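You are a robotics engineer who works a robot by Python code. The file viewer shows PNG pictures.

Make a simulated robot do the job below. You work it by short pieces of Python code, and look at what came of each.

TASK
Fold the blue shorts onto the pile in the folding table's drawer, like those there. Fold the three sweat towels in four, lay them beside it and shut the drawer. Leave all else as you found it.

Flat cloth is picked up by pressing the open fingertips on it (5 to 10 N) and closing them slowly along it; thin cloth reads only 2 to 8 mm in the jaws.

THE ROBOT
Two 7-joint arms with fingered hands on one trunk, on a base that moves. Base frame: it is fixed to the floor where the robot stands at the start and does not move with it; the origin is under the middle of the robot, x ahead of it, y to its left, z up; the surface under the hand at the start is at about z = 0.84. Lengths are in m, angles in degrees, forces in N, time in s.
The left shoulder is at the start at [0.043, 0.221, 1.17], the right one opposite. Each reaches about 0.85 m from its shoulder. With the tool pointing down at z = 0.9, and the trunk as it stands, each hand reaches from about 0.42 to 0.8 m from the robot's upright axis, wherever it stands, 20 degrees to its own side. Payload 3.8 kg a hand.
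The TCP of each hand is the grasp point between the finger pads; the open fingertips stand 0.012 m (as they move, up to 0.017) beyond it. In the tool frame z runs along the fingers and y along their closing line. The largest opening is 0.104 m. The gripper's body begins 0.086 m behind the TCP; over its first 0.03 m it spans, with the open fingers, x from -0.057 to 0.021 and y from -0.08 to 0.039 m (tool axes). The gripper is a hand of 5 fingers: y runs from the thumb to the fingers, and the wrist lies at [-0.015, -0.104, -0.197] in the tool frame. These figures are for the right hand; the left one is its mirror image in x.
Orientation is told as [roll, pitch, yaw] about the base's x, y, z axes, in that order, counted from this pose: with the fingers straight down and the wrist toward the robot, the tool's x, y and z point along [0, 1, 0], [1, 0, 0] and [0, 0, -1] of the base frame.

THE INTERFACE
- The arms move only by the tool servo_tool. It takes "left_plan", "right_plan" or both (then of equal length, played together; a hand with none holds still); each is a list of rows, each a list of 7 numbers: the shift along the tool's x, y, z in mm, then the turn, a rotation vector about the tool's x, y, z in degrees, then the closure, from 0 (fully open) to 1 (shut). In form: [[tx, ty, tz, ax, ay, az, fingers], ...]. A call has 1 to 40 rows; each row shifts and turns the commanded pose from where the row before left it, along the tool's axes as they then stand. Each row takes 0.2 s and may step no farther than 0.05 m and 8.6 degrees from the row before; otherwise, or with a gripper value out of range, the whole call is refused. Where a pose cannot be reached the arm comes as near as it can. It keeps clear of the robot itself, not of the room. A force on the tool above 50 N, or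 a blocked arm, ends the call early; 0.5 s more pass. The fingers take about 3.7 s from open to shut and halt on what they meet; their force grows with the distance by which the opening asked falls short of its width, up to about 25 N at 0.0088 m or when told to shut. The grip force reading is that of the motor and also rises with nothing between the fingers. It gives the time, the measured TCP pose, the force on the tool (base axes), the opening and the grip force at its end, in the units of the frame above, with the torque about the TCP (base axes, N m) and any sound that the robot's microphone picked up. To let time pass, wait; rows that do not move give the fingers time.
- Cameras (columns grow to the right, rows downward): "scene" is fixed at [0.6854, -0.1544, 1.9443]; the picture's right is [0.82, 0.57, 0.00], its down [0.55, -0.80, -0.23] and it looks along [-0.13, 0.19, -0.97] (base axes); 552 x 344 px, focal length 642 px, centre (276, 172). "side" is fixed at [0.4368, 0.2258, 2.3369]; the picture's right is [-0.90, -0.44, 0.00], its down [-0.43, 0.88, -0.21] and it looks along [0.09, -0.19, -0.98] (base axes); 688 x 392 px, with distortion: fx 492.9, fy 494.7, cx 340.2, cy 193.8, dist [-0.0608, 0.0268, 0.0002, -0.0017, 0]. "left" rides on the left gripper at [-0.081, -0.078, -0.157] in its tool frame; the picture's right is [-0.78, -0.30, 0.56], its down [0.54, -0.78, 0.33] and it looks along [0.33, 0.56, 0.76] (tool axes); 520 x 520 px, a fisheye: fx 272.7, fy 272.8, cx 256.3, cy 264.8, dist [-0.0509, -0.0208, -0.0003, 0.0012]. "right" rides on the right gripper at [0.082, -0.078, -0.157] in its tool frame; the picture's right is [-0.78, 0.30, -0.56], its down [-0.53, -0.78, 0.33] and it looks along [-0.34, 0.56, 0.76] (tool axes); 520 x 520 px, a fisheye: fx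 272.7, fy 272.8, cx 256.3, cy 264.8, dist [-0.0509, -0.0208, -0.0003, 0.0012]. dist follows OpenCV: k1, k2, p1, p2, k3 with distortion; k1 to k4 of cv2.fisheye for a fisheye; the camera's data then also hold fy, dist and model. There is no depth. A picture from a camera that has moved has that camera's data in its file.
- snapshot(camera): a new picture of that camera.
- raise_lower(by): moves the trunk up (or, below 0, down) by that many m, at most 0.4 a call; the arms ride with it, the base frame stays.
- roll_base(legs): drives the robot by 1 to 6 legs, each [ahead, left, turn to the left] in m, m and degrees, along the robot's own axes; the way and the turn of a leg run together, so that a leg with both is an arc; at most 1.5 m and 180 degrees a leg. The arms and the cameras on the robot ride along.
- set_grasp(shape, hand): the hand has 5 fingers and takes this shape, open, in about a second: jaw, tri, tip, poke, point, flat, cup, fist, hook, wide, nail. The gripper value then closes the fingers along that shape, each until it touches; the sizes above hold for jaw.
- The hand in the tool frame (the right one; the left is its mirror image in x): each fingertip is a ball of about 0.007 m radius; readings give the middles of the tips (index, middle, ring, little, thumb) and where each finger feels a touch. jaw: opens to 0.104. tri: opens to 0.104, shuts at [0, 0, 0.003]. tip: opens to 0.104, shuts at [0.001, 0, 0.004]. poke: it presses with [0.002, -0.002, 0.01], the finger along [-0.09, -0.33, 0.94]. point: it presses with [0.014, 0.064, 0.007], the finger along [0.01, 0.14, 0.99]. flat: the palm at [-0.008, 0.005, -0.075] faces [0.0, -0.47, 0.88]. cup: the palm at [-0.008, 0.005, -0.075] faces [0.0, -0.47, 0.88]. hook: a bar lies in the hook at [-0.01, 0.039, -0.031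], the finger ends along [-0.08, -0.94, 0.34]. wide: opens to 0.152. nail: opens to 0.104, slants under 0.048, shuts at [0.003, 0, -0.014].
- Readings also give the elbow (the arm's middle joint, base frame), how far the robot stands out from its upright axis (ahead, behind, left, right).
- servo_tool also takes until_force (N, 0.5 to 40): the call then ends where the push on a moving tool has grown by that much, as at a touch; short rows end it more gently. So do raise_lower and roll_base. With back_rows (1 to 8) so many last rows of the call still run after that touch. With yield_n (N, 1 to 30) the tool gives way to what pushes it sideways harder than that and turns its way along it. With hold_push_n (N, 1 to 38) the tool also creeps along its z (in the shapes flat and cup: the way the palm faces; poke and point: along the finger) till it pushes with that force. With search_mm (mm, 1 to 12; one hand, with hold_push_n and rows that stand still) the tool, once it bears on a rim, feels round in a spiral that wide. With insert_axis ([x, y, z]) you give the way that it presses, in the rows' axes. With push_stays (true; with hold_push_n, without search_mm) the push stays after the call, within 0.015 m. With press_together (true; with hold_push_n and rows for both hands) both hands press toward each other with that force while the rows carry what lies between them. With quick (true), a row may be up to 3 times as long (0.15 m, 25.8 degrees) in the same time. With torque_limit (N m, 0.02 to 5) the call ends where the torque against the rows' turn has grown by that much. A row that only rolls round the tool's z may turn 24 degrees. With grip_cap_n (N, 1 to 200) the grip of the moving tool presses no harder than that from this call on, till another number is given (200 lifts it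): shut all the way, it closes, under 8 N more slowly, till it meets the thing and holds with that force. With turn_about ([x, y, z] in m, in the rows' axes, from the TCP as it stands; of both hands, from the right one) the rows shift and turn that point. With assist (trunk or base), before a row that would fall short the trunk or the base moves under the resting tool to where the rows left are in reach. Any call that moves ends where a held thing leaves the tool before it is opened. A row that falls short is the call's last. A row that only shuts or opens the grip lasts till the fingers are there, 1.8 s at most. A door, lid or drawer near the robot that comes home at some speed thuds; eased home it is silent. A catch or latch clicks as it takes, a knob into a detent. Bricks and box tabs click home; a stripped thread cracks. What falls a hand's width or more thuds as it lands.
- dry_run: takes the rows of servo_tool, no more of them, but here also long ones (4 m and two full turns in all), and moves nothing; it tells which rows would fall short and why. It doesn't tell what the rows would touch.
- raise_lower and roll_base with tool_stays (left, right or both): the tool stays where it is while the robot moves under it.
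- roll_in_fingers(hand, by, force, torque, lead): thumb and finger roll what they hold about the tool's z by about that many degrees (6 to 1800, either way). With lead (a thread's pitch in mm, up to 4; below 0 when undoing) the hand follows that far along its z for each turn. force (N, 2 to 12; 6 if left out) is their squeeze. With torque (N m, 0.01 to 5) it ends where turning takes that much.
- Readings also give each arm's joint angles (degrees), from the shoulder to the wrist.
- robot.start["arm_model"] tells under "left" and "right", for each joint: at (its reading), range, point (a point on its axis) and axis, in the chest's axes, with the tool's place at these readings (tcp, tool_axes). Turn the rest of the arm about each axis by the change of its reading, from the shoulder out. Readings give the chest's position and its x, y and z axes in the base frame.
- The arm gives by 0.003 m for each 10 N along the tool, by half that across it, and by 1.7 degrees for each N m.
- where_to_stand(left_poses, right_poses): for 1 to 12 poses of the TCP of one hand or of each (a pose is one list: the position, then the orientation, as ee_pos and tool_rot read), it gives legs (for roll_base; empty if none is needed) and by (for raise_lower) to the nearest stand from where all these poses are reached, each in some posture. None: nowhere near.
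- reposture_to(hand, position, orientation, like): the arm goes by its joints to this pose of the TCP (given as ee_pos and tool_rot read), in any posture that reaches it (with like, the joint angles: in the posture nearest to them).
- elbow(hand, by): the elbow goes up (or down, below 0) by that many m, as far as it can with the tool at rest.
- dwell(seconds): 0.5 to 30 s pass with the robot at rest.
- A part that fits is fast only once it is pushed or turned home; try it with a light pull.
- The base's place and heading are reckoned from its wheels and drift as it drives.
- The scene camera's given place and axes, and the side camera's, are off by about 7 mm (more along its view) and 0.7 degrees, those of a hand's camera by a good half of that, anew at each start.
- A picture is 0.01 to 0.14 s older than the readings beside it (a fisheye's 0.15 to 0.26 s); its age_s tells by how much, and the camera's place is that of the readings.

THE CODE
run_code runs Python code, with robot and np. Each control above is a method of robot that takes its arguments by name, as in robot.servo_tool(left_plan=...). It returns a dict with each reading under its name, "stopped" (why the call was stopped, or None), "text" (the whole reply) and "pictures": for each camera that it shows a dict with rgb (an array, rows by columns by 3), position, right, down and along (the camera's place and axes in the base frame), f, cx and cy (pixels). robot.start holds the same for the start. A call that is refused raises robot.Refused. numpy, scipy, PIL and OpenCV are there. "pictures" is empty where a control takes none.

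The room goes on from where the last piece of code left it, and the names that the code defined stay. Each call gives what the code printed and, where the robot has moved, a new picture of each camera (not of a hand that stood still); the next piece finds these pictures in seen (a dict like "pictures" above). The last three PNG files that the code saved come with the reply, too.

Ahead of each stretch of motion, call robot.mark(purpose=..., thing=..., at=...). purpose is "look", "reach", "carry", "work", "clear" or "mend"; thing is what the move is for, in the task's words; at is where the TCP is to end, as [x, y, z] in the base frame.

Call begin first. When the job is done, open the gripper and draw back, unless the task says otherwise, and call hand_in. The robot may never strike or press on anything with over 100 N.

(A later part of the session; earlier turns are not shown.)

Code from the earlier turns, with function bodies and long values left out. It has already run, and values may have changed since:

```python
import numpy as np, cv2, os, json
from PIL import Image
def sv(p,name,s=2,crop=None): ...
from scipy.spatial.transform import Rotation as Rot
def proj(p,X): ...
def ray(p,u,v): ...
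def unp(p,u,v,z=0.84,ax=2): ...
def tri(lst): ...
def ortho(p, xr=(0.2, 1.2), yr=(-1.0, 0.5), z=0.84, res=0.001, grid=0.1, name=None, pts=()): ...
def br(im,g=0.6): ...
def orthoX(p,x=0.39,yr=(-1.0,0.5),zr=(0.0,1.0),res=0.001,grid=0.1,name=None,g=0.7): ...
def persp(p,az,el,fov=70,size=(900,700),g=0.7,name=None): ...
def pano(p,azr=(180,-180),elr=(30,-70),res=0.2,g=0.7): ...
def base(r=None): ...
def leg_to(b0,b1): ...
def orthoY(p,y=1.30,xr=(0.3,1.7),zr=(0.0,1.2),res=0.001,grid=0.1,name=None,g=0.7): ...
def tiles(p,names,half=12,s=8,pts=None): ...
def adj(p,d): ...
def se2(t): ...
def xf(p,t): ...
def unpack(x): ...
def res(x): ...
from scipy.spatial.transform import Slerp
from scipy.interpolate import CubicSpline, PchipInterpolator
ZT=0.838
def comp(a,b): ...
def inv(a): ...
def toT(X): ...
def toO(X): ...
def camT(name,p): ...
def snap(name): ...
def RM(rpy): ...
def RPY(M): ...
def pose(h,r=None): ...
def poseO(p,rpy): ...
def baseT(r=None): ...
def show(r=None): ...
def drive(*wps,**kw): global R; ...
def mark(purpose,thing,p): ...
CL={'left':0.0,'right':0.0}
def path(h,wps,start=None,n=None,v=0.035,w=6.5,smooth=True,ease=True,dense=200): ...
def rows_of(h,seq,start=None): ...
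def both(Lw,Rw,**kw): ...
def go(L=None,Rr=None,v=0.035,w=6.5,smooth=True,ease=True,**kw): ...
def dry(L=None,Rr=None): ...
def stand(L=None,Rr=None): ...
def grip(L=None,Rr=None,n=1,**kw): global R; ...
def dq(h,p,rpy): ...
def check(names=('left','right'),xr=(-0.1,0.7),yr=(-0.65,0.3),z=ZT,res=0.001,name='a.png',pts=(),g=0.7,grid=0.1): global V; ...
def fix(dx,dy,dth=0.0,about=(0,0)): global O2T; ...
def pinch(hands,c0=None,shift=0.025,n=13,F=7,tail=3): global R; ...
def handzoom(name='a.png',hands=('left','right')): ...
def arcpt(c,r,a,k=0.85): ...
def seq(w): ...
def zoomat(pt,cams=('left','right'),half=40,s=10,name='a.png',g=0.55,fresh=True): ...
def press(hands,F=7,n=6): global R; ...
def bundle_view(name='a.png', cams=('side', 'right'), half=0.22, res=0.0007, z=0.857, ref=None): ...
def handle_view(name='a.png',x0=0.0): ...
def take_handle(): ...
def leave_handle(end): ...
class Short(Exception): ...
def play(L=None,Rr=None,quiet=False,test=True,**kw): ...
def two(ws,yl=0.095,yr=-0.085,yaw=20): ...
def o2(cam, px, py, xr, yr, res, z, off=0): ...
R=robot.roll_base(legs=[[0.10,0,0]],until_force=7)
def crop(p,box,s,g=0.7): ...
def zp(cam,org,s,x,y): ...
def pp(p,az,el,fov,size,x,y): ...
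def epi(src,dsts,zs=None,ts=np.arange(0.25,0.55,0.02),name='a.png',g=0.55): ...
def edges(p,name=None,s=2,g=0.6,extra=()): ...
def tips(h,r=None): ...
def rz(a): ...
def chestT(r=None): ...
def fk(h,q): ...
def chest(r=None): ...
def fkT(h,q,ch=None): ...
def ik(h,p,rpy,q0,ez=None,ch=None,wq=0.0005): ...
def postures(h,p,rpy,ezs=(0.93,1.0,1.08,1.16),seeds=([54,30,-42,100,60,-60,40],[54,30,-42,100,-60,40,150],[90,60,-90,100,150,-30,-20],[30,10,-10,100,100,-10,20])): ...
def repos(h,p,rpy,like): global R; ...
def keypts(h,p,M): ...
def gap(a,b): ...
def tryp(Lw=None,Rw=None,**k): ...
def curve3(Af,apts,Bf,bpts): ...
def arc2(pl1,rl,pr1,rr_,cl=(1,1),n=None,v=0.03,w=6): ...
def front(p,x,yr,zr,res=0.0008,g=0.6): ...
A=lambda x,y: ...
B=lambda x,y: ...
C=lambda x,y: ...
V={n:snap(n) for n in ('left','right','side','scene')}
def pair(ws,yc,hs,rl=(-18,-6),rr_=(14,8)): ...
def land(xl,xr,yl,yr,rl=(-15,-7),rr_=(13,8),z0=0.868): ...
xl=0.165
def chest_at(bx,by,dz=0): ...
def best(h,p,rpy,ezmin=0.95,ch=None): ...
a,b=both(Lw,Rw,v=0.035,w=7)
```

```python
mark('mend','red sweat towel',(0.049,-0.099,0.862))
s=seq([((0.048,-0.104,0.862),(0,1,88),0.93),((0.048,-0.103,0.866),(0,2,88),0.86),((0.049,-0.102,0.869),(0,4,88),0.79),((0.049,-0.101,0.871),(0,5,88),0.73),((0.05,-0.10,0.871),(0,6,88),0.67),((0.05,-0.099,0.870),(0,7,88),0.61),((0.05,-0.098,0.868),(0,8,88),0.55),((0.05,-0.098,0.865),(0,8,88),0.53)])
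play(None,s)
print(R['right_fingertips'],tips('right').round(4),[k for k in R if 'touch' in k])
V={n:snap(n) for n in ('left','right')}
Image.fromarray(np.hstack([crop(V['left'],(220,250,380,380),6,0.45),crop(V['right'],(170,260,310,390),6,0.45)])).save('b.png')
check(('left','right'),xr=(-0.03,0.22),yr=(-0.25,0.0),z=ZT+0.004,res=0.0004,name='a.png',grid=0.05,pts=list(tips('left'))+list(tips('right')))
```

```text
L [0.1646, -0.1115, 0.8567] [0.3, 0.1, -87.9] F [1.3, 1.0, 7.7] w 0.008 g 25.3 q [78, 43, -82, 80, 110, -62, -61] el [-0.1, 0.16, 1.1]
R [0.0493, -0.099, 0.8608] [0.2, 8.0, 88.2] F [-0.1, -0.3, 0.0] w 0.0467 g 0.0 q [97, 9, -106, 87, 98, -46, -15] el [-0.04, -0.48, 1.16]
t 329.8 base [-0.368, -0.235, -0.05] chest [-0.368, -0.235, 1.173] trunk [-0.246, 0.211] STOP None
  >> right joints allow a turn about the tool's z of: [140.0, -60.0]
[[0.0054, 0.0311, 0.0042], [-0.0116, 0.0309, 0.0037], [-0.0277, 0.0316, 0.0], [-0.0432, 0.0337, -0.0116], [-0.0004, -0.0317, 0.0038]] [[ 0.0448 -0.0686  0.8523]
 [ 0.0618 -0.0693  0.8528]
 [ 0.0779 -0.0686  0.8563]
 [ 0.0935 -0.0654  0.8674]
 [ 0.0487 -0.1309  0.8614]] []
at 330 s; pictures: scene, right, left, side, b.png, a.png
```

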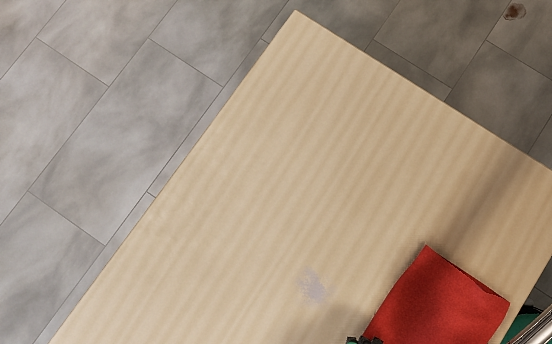

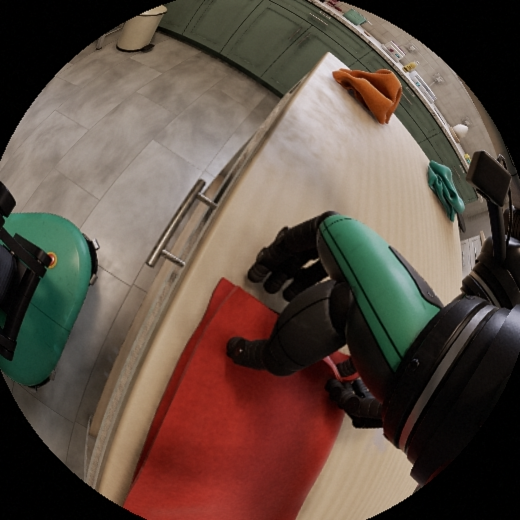

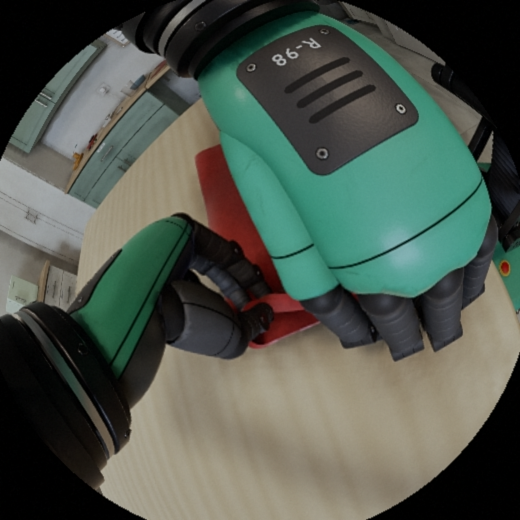

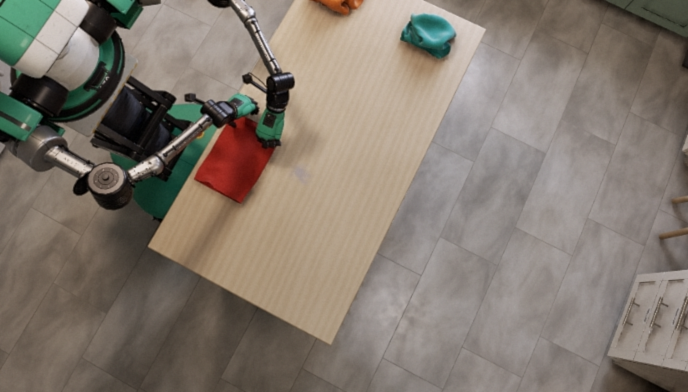

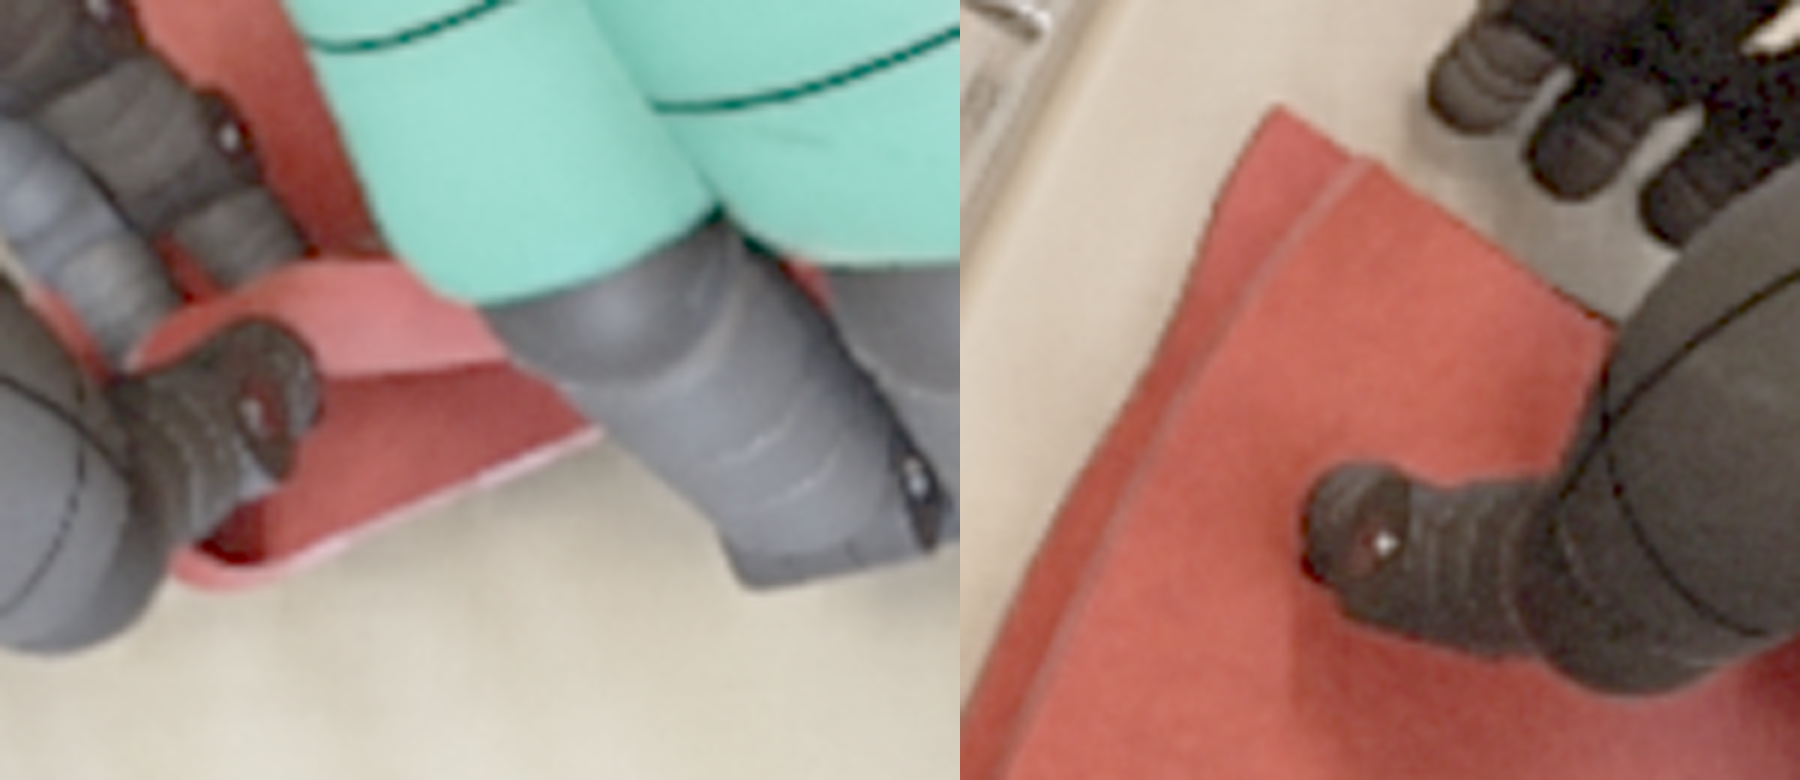

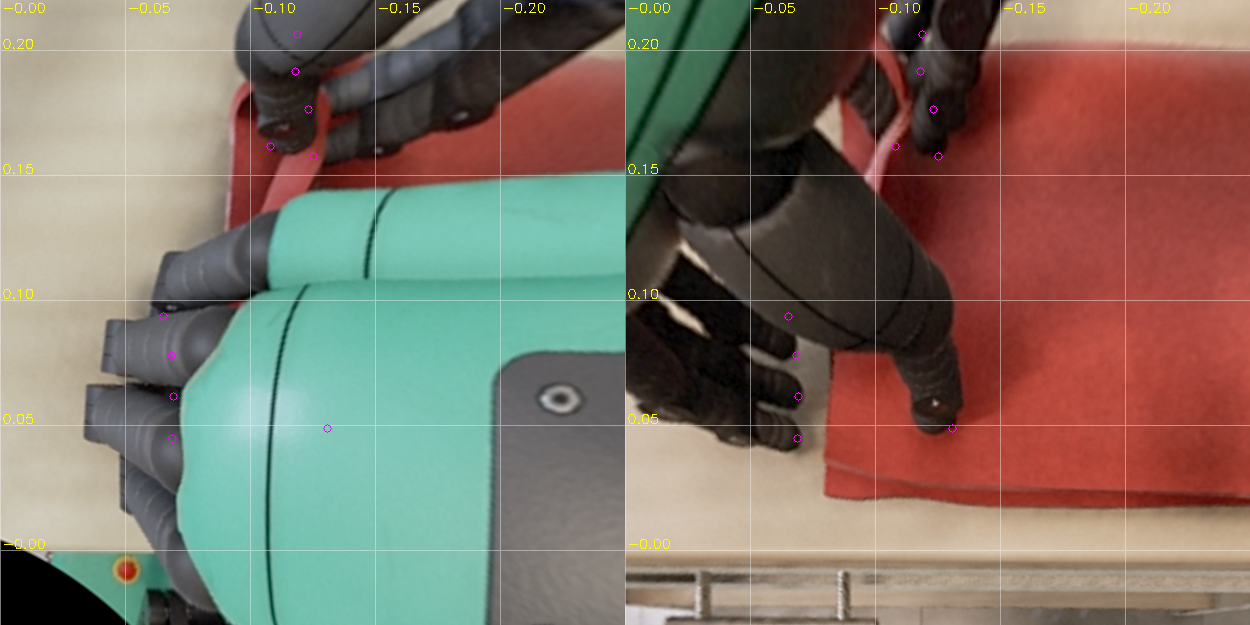

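```python
def pinch_rows(h,out,dz=0.008,cap=16,n=11,tail=2,slide=0.003):
    """out=+1: fingers outside on the table, -1: thumb outside. The inner digit stays put, the outer one keeps its height."""
    p,M=pose(h); r=RPY(M); c0=CL[h]; hs=lambda c:0.0075+(1-c)*0.052
    o0=p+M@[0,out*hs(c0),0.004]; i0=p+M@[0,-out*hs(c0),0.004]; u=(o0-i0)*[1,1,0]; u/=np.linalg.norm(u); S=[]
    for k in range(1,n+1):
        c=c0+(1-c0)*k/n; hh=max(hs(c),0.011); th=max(abs(r[1]),min(cap,np.degrees(np.arcsin(min(1,dz/(2*hh))))))*out
        N=RM((r[0],th,r[2])); q=i0+u*slide*k/n-N@[0,-out*hh,0.004]; q[2]=o0[2]-(N@[0,out*hh,0.004])[2]
        S.append((q,N,c))
    return S+S[-1:]*tail
go(None,[((0.053,-0.099,0.858),(0,8,88),0.53)],v=0.01,quiet=True)
press(['right'],F=8,n=5); print(tips('right').round(4),R['right_fingertips'],[(k,R[k]) for k in R if 'touch' in k])
s=pinch_rows('right',+1)
play(None,s,hold_push_n=8,test=False); print(tips('right').round(4),[(k,R[k]) for k in R if 'touch' in k])
V={n:snap(n) for n in ('left','right')}
Image.fromarray(np.hstack([crop(V['left'],(220,250,380,380),6,0.45),crop(V['right'],(170,260,310,390),6,0.45)])).save('b.png')
```

```text
L [0.1641, -0.1115, 0.8568] [0.3, 0.2, -87.9] F [2.1, 1.1, 7.1] w 0.008 g 25.0 q [78, 43, -82, 80, 110, -62, -61] el [-0.1, 0.16, 1.1]
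R [0.0516, -0.0977, 0.8599] [0.0, 7.7, 87.8] F [-3.2, -0.3, 9.0] w 0.0483 g 0.0 q [96, 9, -106, 86, 98, -46, -15] el [-0.04, -0.48, 1.16]
t 331.7 base [-0.368, -0.235, -0.05] chest [-0.369, -0.236, 1.174] trunk [-0.246, 0.211] STOP None
  >> left_mean force: [-1.86, -0.89, 7.13] | right_mean force: [2.39, -0.08, 7.49] | right_touch: [[0.0103, 0.0323, 0.0123], -, -, -, -] | right joints allow a turn about the tool's z of: [140.0, -60.0]
[[ 0.0463 -0.0683  0.8518]
 [ 0.0643 -0.068   0.8521]
 [ 0.0805 -0.0674  0.8557]
 [ 0.0961 -0.0644  0.8669]
 [ 0.0508 -0.1309  0.8615]] [[0.0064, 0.03, 0.0041], [-0.0116, 0.0309, 0.0037], [-0.0277, 0.0316, 0.0], [-0.0432, 0.0337, -0.0116], [-0.0004, -0.0331, 0.0029]] [('right_touch', [[0.0103, 0.0323, 0.0123], None, None, None, None])]
L [0.1637, -0.1112, 0.8568] [0.3, 0.2, -87.9] F [1.8, 0.9, 6.8] w 0.008 g 25.0 q [78, 43, -82, 80, 110, -62, -61] el [-0.1, 0.16, 1.1]
R [0.051, -0.1148, 0.8582] [0.1, 16.4, 87.6] F [-2.8, 0.5, 8.8] w 0.0095 g 25.0 q [98, 6, -107, 84, 99, -53, -13] el [-0.03, -0.46, 1.17]
t 334.8 base [-0.368, -0.235, -0.05] chest [-0.369, -0.235, 1.173] trunk [-0.246, 0.211] STOP None
  >> left_mean force: [-1.17, -1.02, 7.44] | right_mean force: [-0.12, -1.79, 8.11] | right_touch: [[0.0076, 0.0117, 0.012], -, -, -, -] | right joints allow a turn about the tool's z of: [130.0, -60.0]
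[[ 0.0453 -0.1055  0.8518]
 [ 0.0632 -0.1048  0.8514]
 [ 0.0789 -0.1089  0.8553]
 [ 0.0927 -0.1041  0.8675]
 [ 0.0488 -0.1221  0.8589]] [('right_touch', [[0.0076, 0.0117, 0.012], None, None, None, None])]
at 335 s; pictures: scene, right, side, b.png
```

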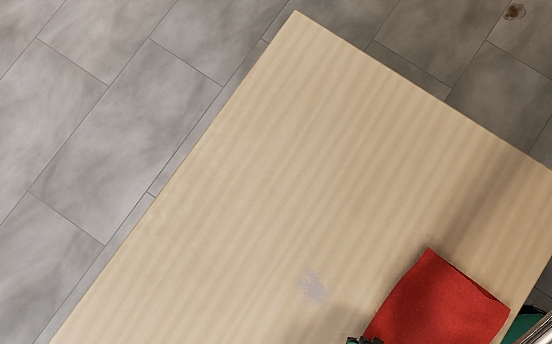

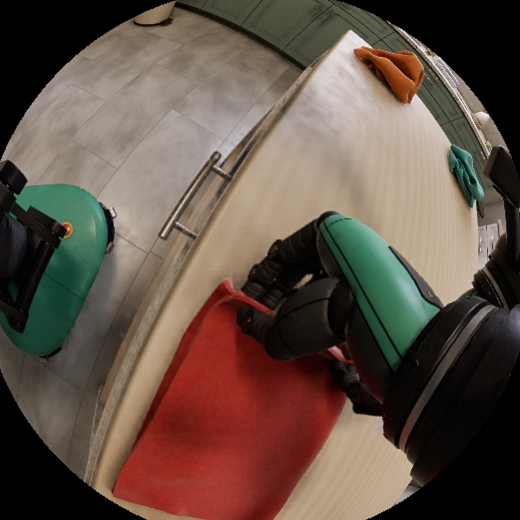

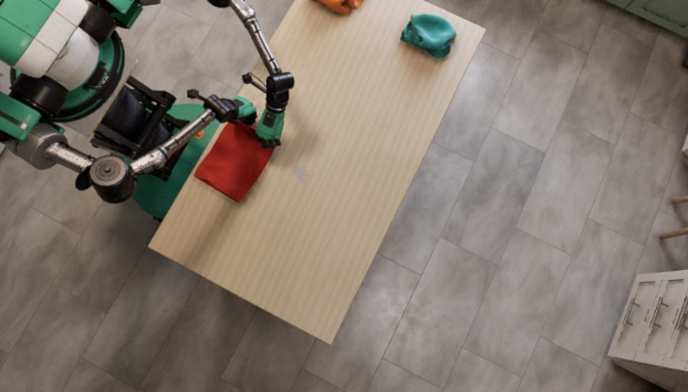

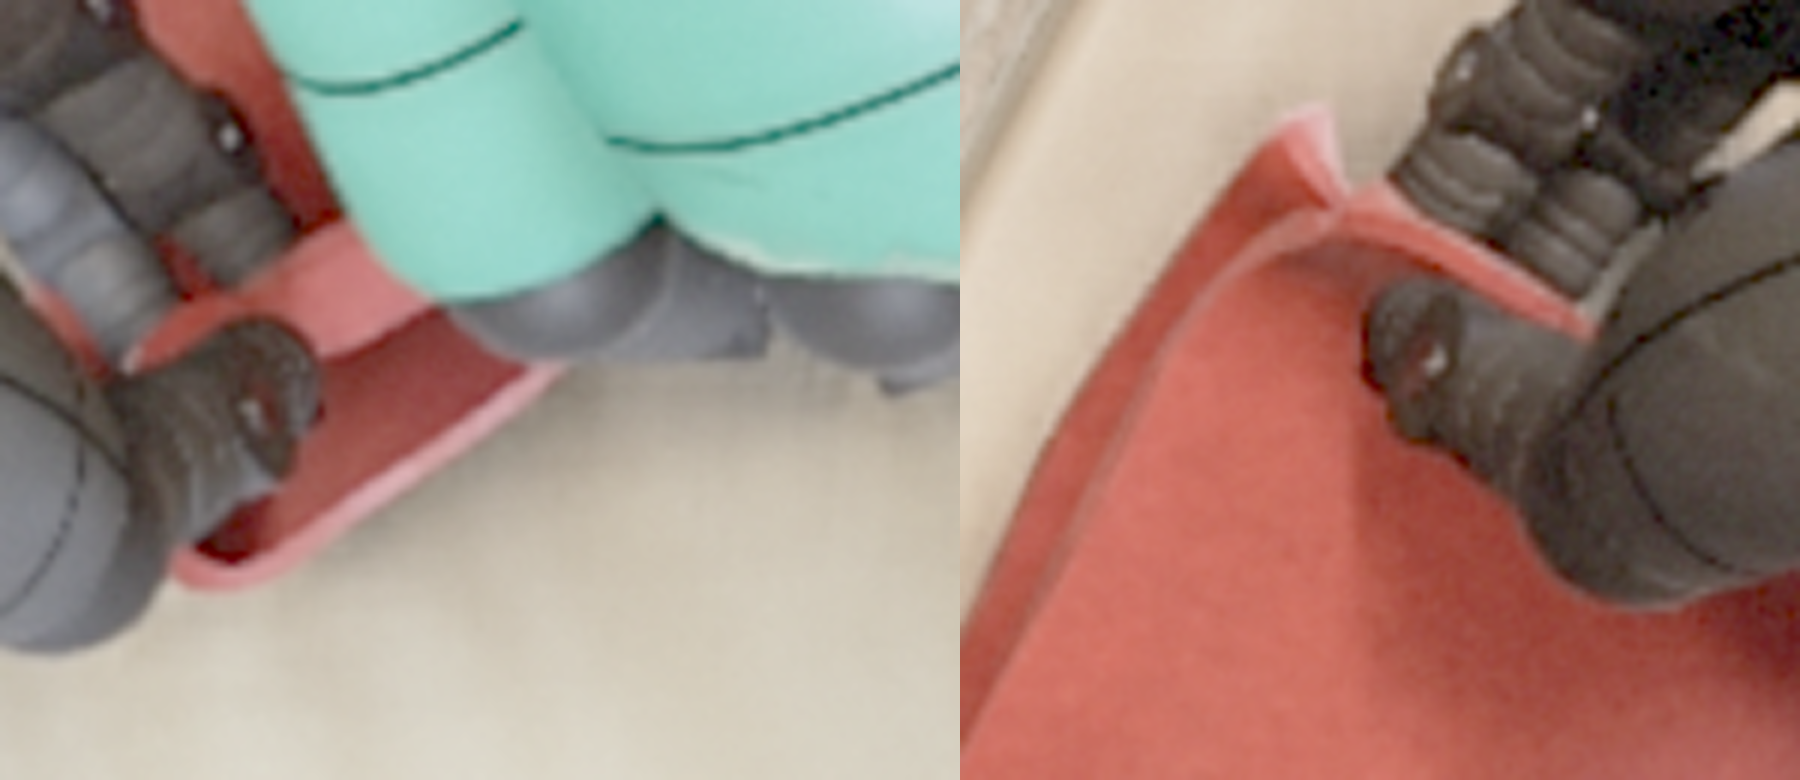

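```python
check(('side','scene','left','right'),xr=(-0.08,0.27),yr=(-0.42,0.0),z=ZT+0.006,res=0.0006,name='a.png',grid=0.05,pts=list(tips('left'))+list(tips('right')))
```

```text
at 335 s; pictures: a.png
```

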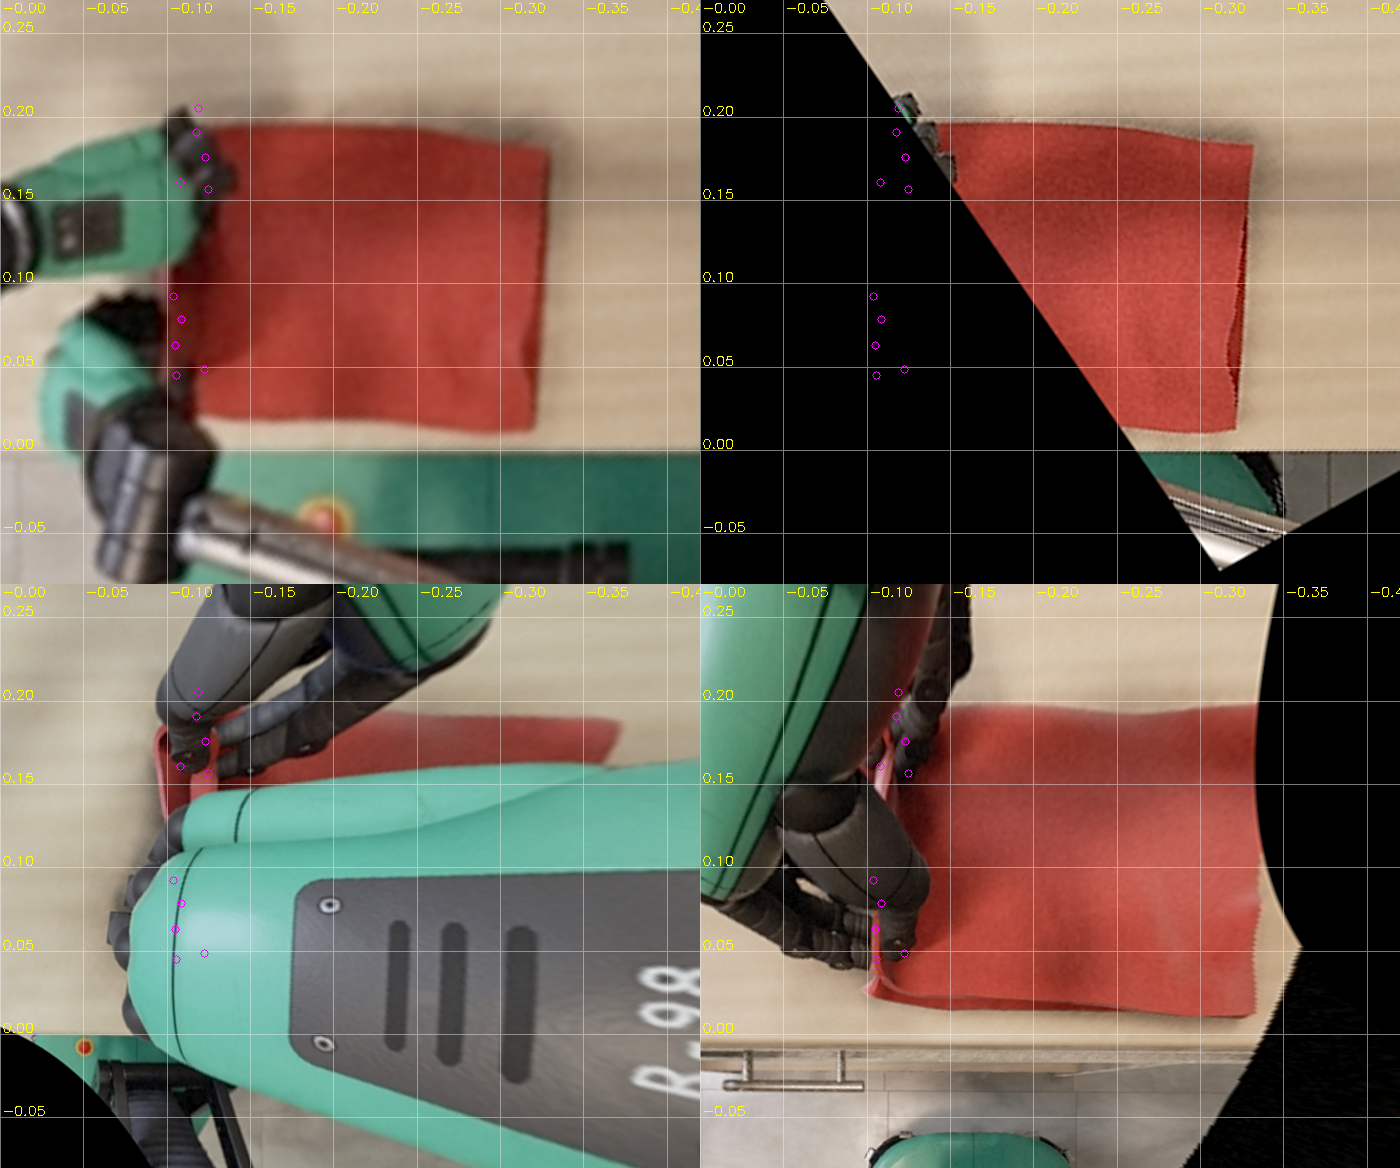

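```python
Lw=[((0.163,-0.125,0.89),(0,2,-88),1),((0.161,-0.165,0.922),(0,5,-89),1),((0.159,-0.21,0.93),(0,8,-90),1),((0.157,-0.255,0.915),(0,12,-91),1),((0.155,-0.288,0.885),(0,15,-91),1)]
Rw=[((0.050,-0.124,0.89),(0,8,88),1),((0.048,-0.158,0.918),(0,-2,87),1),((0.046,-0.20,0.926),(0,-12,86),1),((0.044,-0.24,0.912),(0,-22,86),1),((0.042,-0.272,0.887),(0,-30,86),1)]
def sync(Lw,Rw,n):
    """both hands pass their waypoints at the same rows"""
    out=[]
    for h,W in (('left',Lw),('right',Rw)):
        p,M=pose(h); P=np.array([p]+[w[0] for w in W],float); Ms=Rot.from_matrix(np.array([M]+[RM(w[1]) for w in W])); Cs=[CL[h]]+[w[2] for w in W]
        s=np.arange(len(P)); t=np.arange(1,n+1)/n; t=(0.6*t+0.4*(1-np.cos(np.pi*t))/2)*s[-1]
        out.append([(q,N,float(c)) for q,N,c in zip(PchipInterpolator(s,P)(t),Slerp(s,Ms)(np.clip(t,0,s[-1])).as_matrix(),np.interp(t,s,Cs))])
    return out
a,b=sync(Lw,Rw,14); print(gap(a,b))
mark('work','red sweat towel',Rw[-1][0])
play(a,b)
check(('side','scene','left','right'),xr=(-0.08,0.27),yr=(-0.42,0.0),z=ZT+0.006,res=0.0006,name='a.png',grid=0.05,pts=list(tips('left'))+list(tips('right')))
```

```text
([0.09, 0.1, 0.1, 0.1, 0.1, 0.1, 0.1, 0.1, 0.11, 0.11, 0.11, 0.11, 0.1, 0.1], [0.11, 0.11, 0.11, 0.11, 0.11, 0.11, 0.11, 0.11, 0.11, 0.11, 0.11, 0.11, 0.11, 0.11])
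L [0.154, -0.2879, 0.8804] [-0.2, 15.1, -91.2] F [0.2, 0.0, -0.1] w 0.0072 g 24.9 q [89, 12, -90, 67, 97, -68, -38] el [-0.04, 0.01, 1.13]
R [0.0444, -0.2738, 0.8831] [-0.3, -29.6, 86.2] F [0.2, 0.9, -0.7] w 0.0042 g 25.2 q [64, 59, -80, 109, 134, -36, -77] el [-0.18, -0.69, 1.08]
t 338.3 base [-0.368, -0.235, -0.05] chest [-0.367, -0.235, 1.174] trunk [-0.246, 0.211] STOP None
  >> left joints allow a turn about the tool's z of: [40.0, -130.0] | right joints allow a turn about the tool's z of: [20.0, -150.0]
at 338 s; pictures: scene, right, left, side, a.png
```

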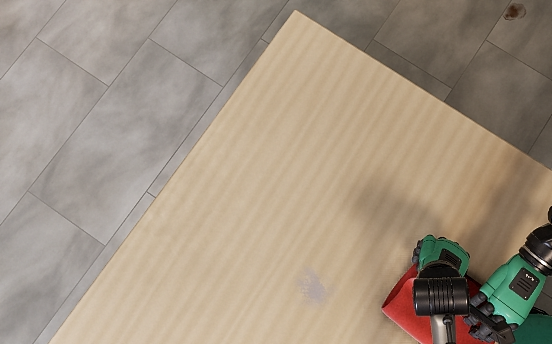

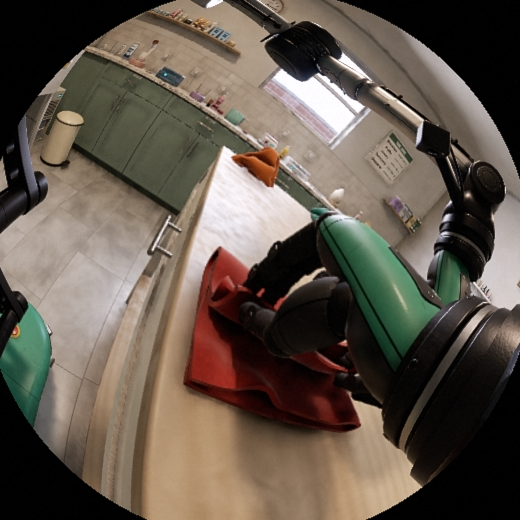

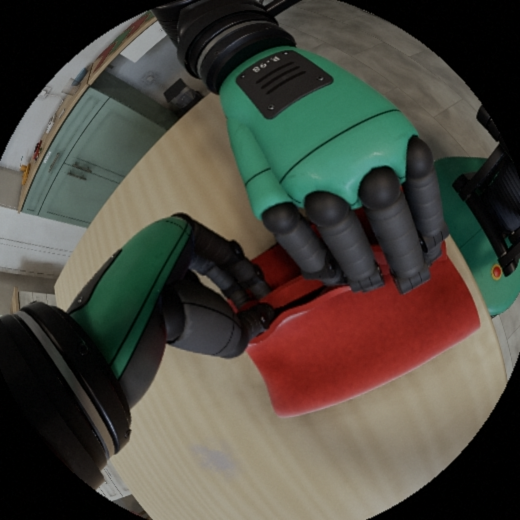

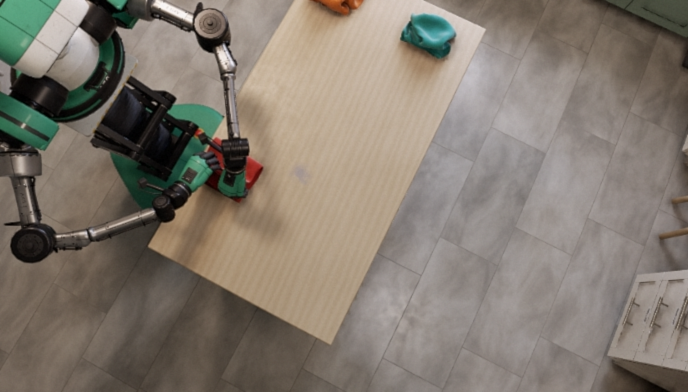

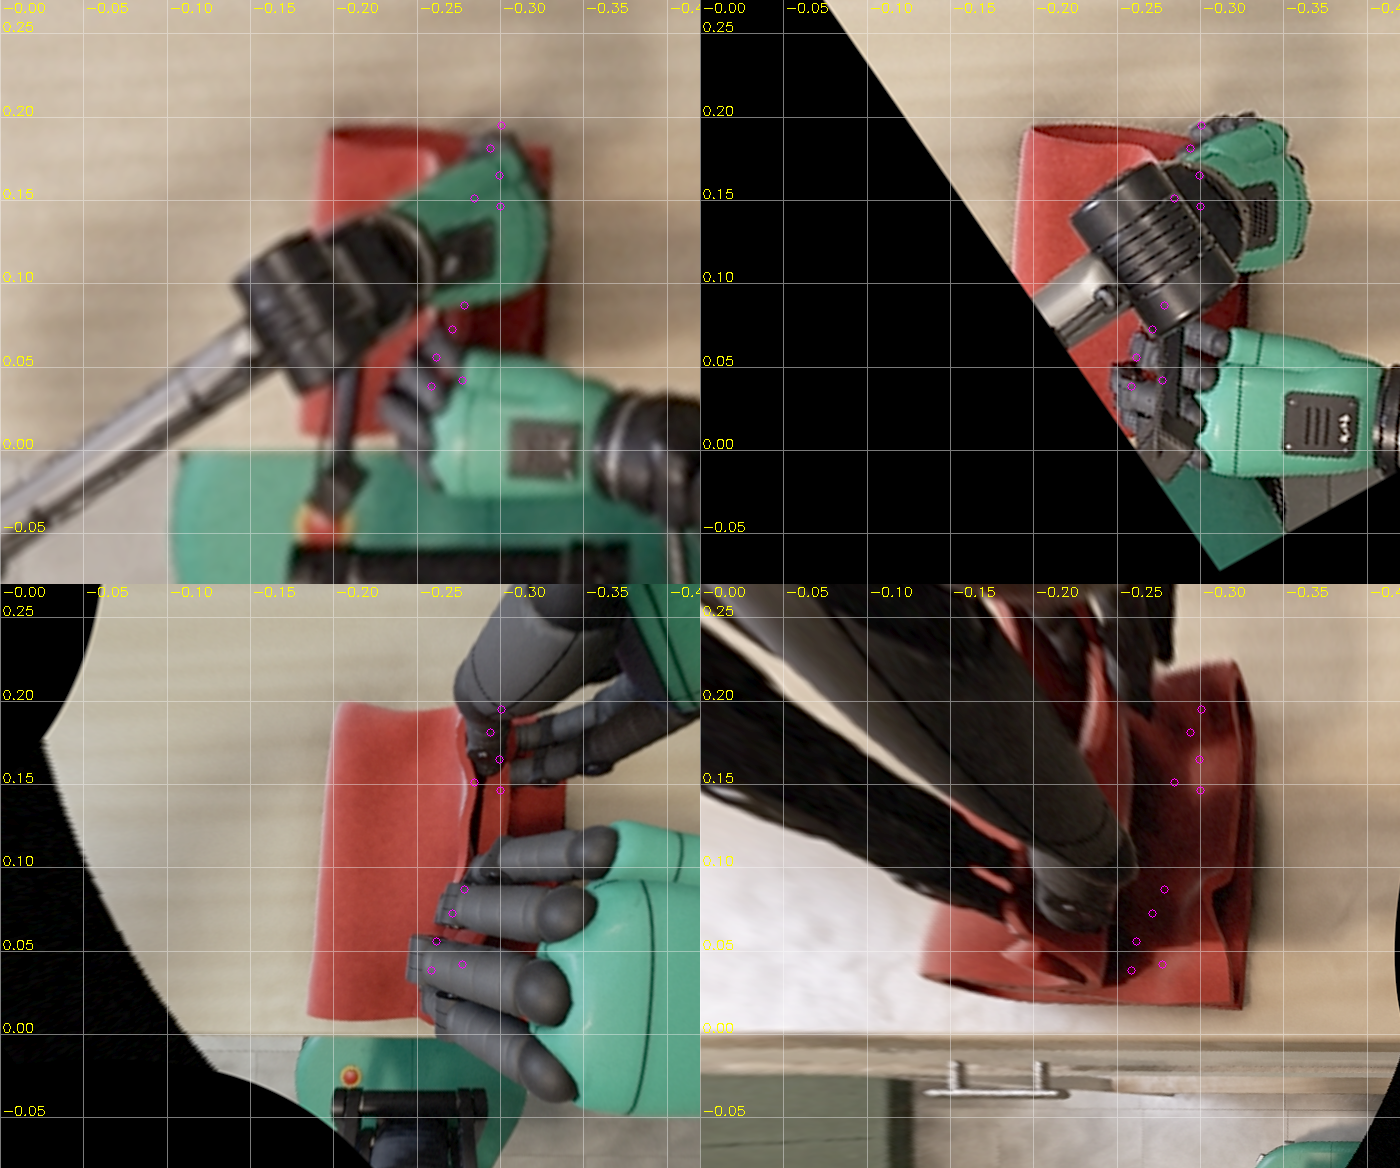

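```python
Image.fromarray(np.hstack([crop(V['left'],(220,250,380,400),5.5,0.45),crop(V['right'],(170,240,330,390),5.5,0.45)])).save('b.png')
print(R['left_fingertips'],R['right_fingertips'])
```

```text
[[-0.0075, 0.0134, 0.0038], [0.0113, 0.0123, 0.0035], [0.0274, 0.0061, 0.0012], [0.0414, 0.009, -0.0115], [-0.0031, -0.0033, 0.0014]] [[0.0073, 0.0142, 0.005], [-0.0107, 0.0116, 0.0057], [-0.0279, 0.0044, 0.0011], [-0.0429, 0.0046, -0.0112], [0.002, -0.0039, -0.0005]]
at 338 s; pictures: b.png
```

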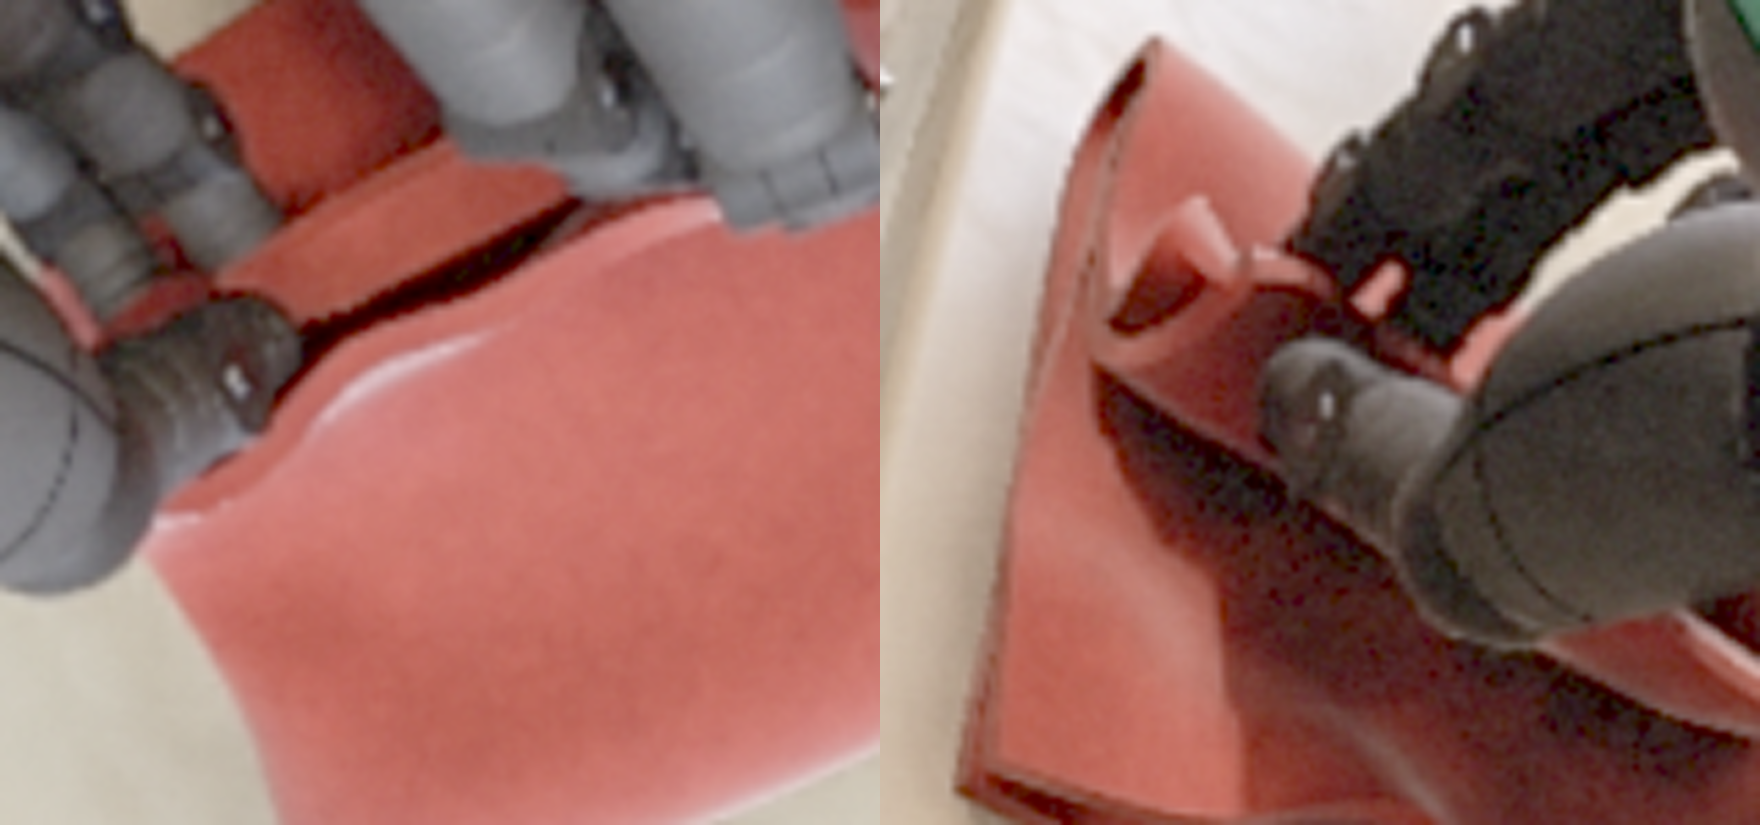

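```python
Lw=[((0.155,-0.295,0.88),(0,15,-91),1),((0.156,-0.302,0.877),(0,15,-91),1),((0.156,-0.305,0.876),(0,15,-91),0.95),((0.156,-0.308,0.876),(0,14,-91),0.89),((0.156,-0.313,0.876),(0,12,-91),0.83),((0.156,-0.32,0.876),(0,10,-91),0.77),((0.156,-0.33,0.876),(0,8,-91),0.72),((0.156,-0.342,0.876),(0,6,-91),0.67),((0.156,-0.355,0.877),(0,5,-91),0.62),((0.156,-0.366,0.882),(0,4,-91),0.58),((0.156,-0.372,0.90),(0,2,-89),0.54),((0.155,-0.372,0.925),(0,0,-85),0.5),((0.153,-0.37,0.945),(0,0,-80),0.46)]
Rw=[((0.044,-0.286,0.883),(0,-32,86),1),((0.044,-0.296,0.88),(0,-34,86),1),((0.044,-0.30,0.879),(0,-34,86),0.95),((0.044,-0.302,0.878),(0,-32,86),0.89),((0.044,-0.306,0.878),(0,-28,86),0.83),((0.044,-0.313,0.878),(0,-23,86),0.77),((0.044,-0.323,0.878),(0,-18,86),0.72),((0.044,-0.336,0.878),(0,-13,86),0.67),((0.044,-0.35,0.879),(0,-9,86),0.62),((0.044,-0.365,0.884),(0,-7,86),0.58),((0.042,-0.385,0.90),(0,-7,84),0.54),((0.04,-0.41,0.925),(0,-7,80),0.5),((0.04,-0.43,0.945),(0,-7,75),0.46)]
a,b=seq(Lw),seq(Rw); print(gap(a,b))
mark('work','red sweat towel',Rw[2][0])
play(a,b)
check(('side','scene','left','right'),xr=(-0.08,0.27),yr=(-0.45,-0.03),z=ZT+0.012,res=0.0006,name='a.png',grid=0.05)
```

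```text
([0.11, 0.11, 0.11, 0.11, 0.11, 0.1, 0.1, 0.1, 0.1, 0.1, 0.11, 0.11, 0.11], [0.11, 0.11, 0.11, 0.11, 0.11, 0.11, 0.11, 0.11, 0.11, 0.11, 0.11, 0.12, 0.13])
L [0.1527, -0.3705, 0.9446] [0.0, 0.0, -80.4] F [0.2, -0.2, 0.0] w 0.054 g 0.0 q [90, 10, -85, 71, 96, -57, -23] el [-0.04, 0.01, 1.14]
R [0.0406, -0.4307, 0.9435] [0.1, -7.4, 75.0] F [-0.3, -0.1, -0.4] w 0.0543 g 0.0 q [84, 80, -84, 119, 117, -52, -49] el [-0.25, -0.74, 1.16]
t 341.5 base [-0.368, -0.235, -0.05] chest [-0.367, -0.236, 1.174] trunk [-0.246, 0.211] STOP None
  >> left joints allow a turn about the tool's z of: [40.0, -130.0] | right joints allow a turn about the tool's z of: [180.0, -160.0]
at 341 s; pictures: scene, right, left, side, a.png
```

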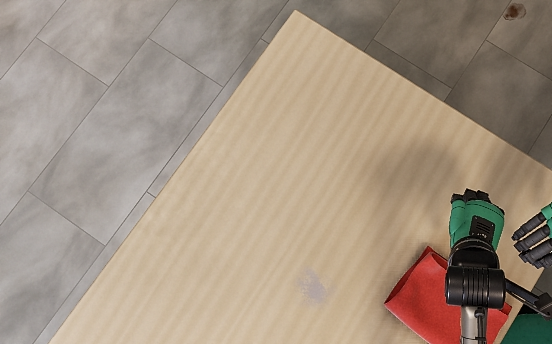

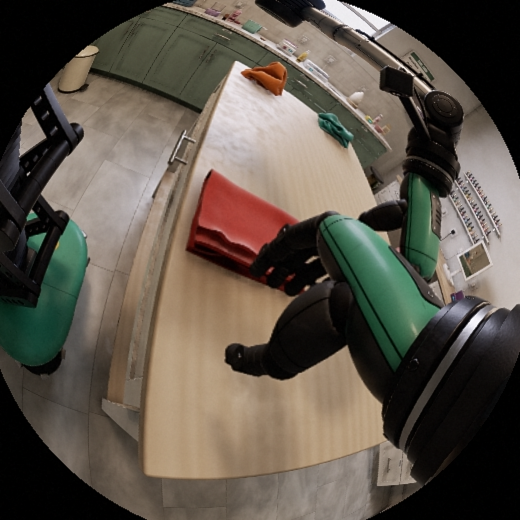

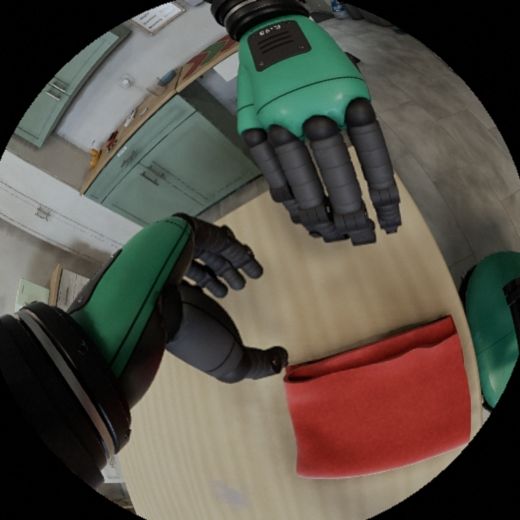

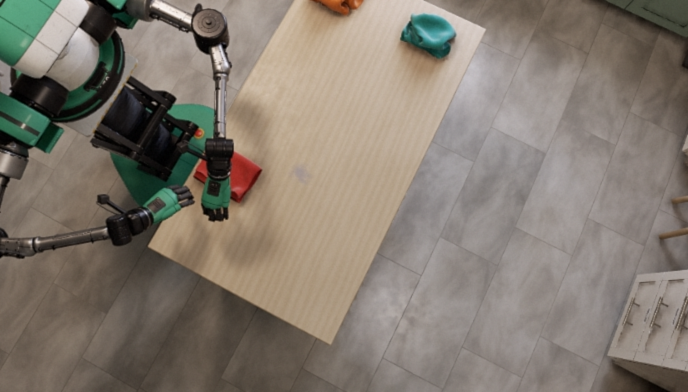

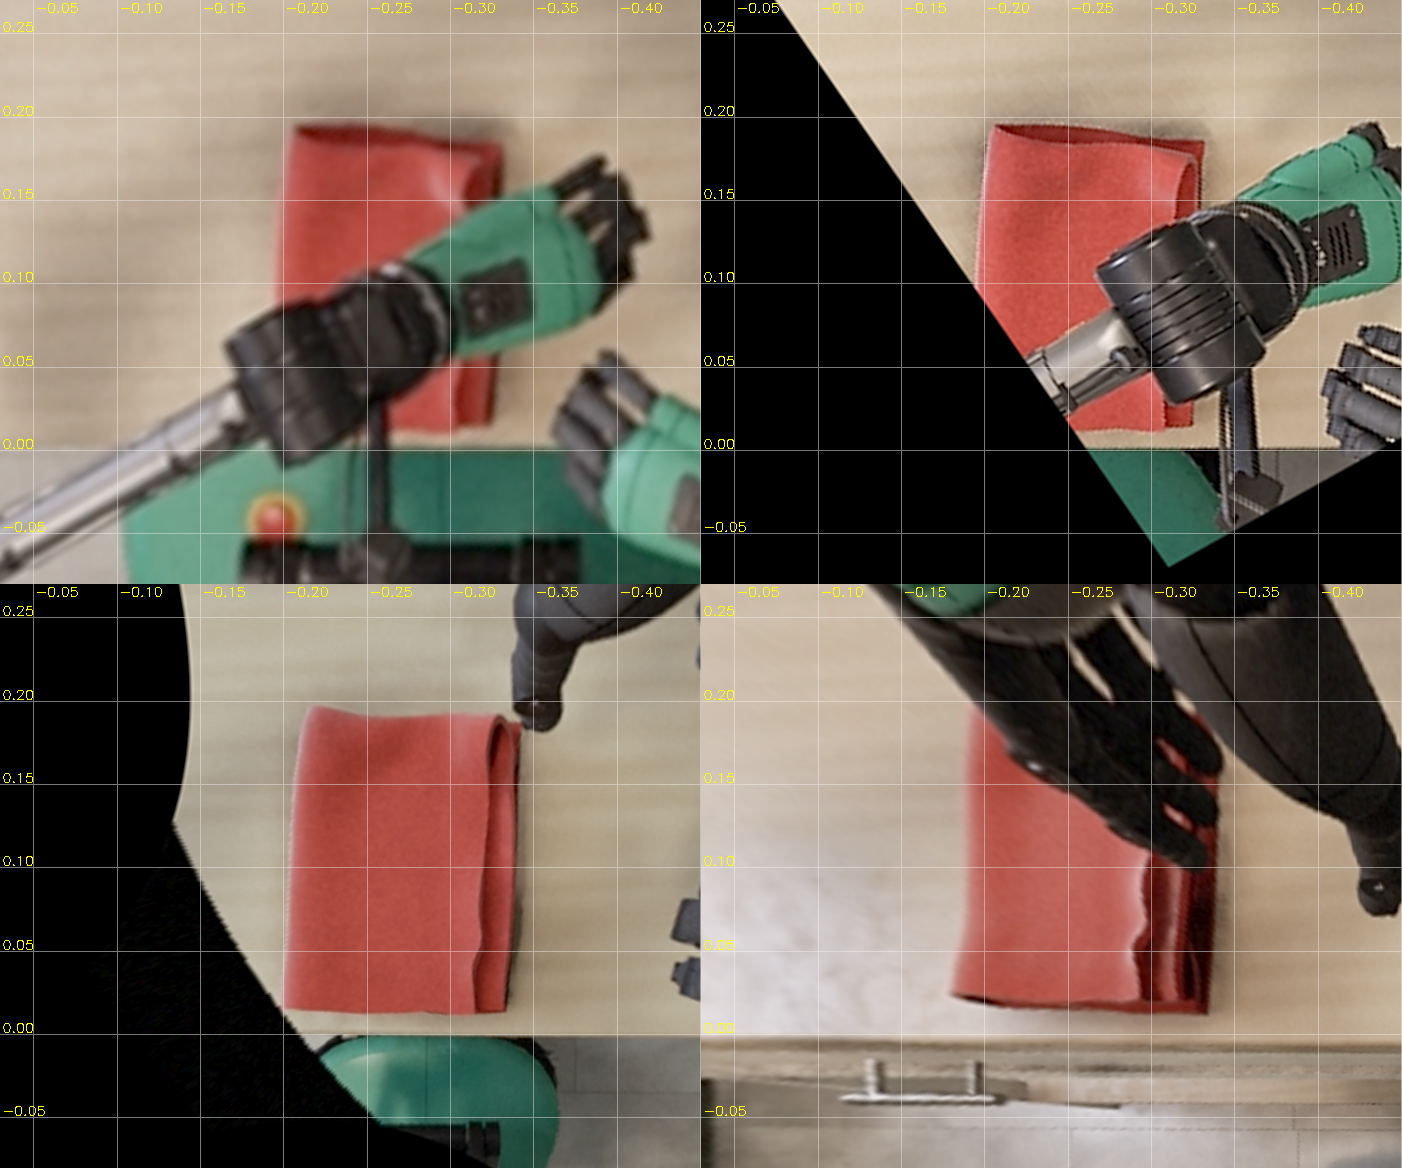

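```python
Image.fromarray(crop(V['right'],(170,150,330,310),5.5,0.5)).save('c.png')
mark('reach','teal sweat towel',(0.36,0.45,1.02))
drive((-0.295,0.28,0))
Lw=[((0.29,0.28,1.01),(0,-8,-50),0.35),((0.37,0.47,1.03),(0,-15,-15),0.3)]
Rw=[((0.16,0.10,1.0),(35,0,50),0.42),((0.22,0.10,1.06),(92,0,5),0.4)]
print(tryp(Lw,Rw,v=0.04,w=7.5))
a,b=both(Lw,Rw,v=0.04,w=7.5); print(gap(a,b))
```

```text
L [0.2312, 0.1482, 0.9446] [0.1, -0.1, -80.4] F [0.2, 0.1, -0.2] w 0.054 g 0.0 q [90, 10, -85, 71, 96, -57, -24] el [0.04, 0.52, 1.14]
R [0.1185, 0.0877, 0.9447] [-0.0, -7.3, 75.0] F [0.0, -0.2, -0.3] w 0.0543 g 0.1 q [84, 80, -83, 119, 117, -52, -49] el [-0.17, -0.22, 1.16]
t 344.9 base [-0.296, 0.283, -0.45] chest [-0.289, 0.283, 1.174] trunk [-0.246, 0.21] STOP None
(19, 'every row is in reach')
([0.11, 0.11, 0.11, 0.12, 0.13, 0.14, 0.16, 0.18, 0.21, 0.23, 0.26, 0.27, 0.28, 0.29, 0.3, 0.31, 0.32, 0.33, 0.34], [0.13, 0.14, 0.15, 0.16, 0.17, 0.18, 0.19, 0.21, 0.22, 0.24, 0.26, 0.28, 0.29, 0.31, 0.33, 0.35, 0.37, 0.39, 0.4])
at 345 s; pictures: scene, right, left, side, c.png
```

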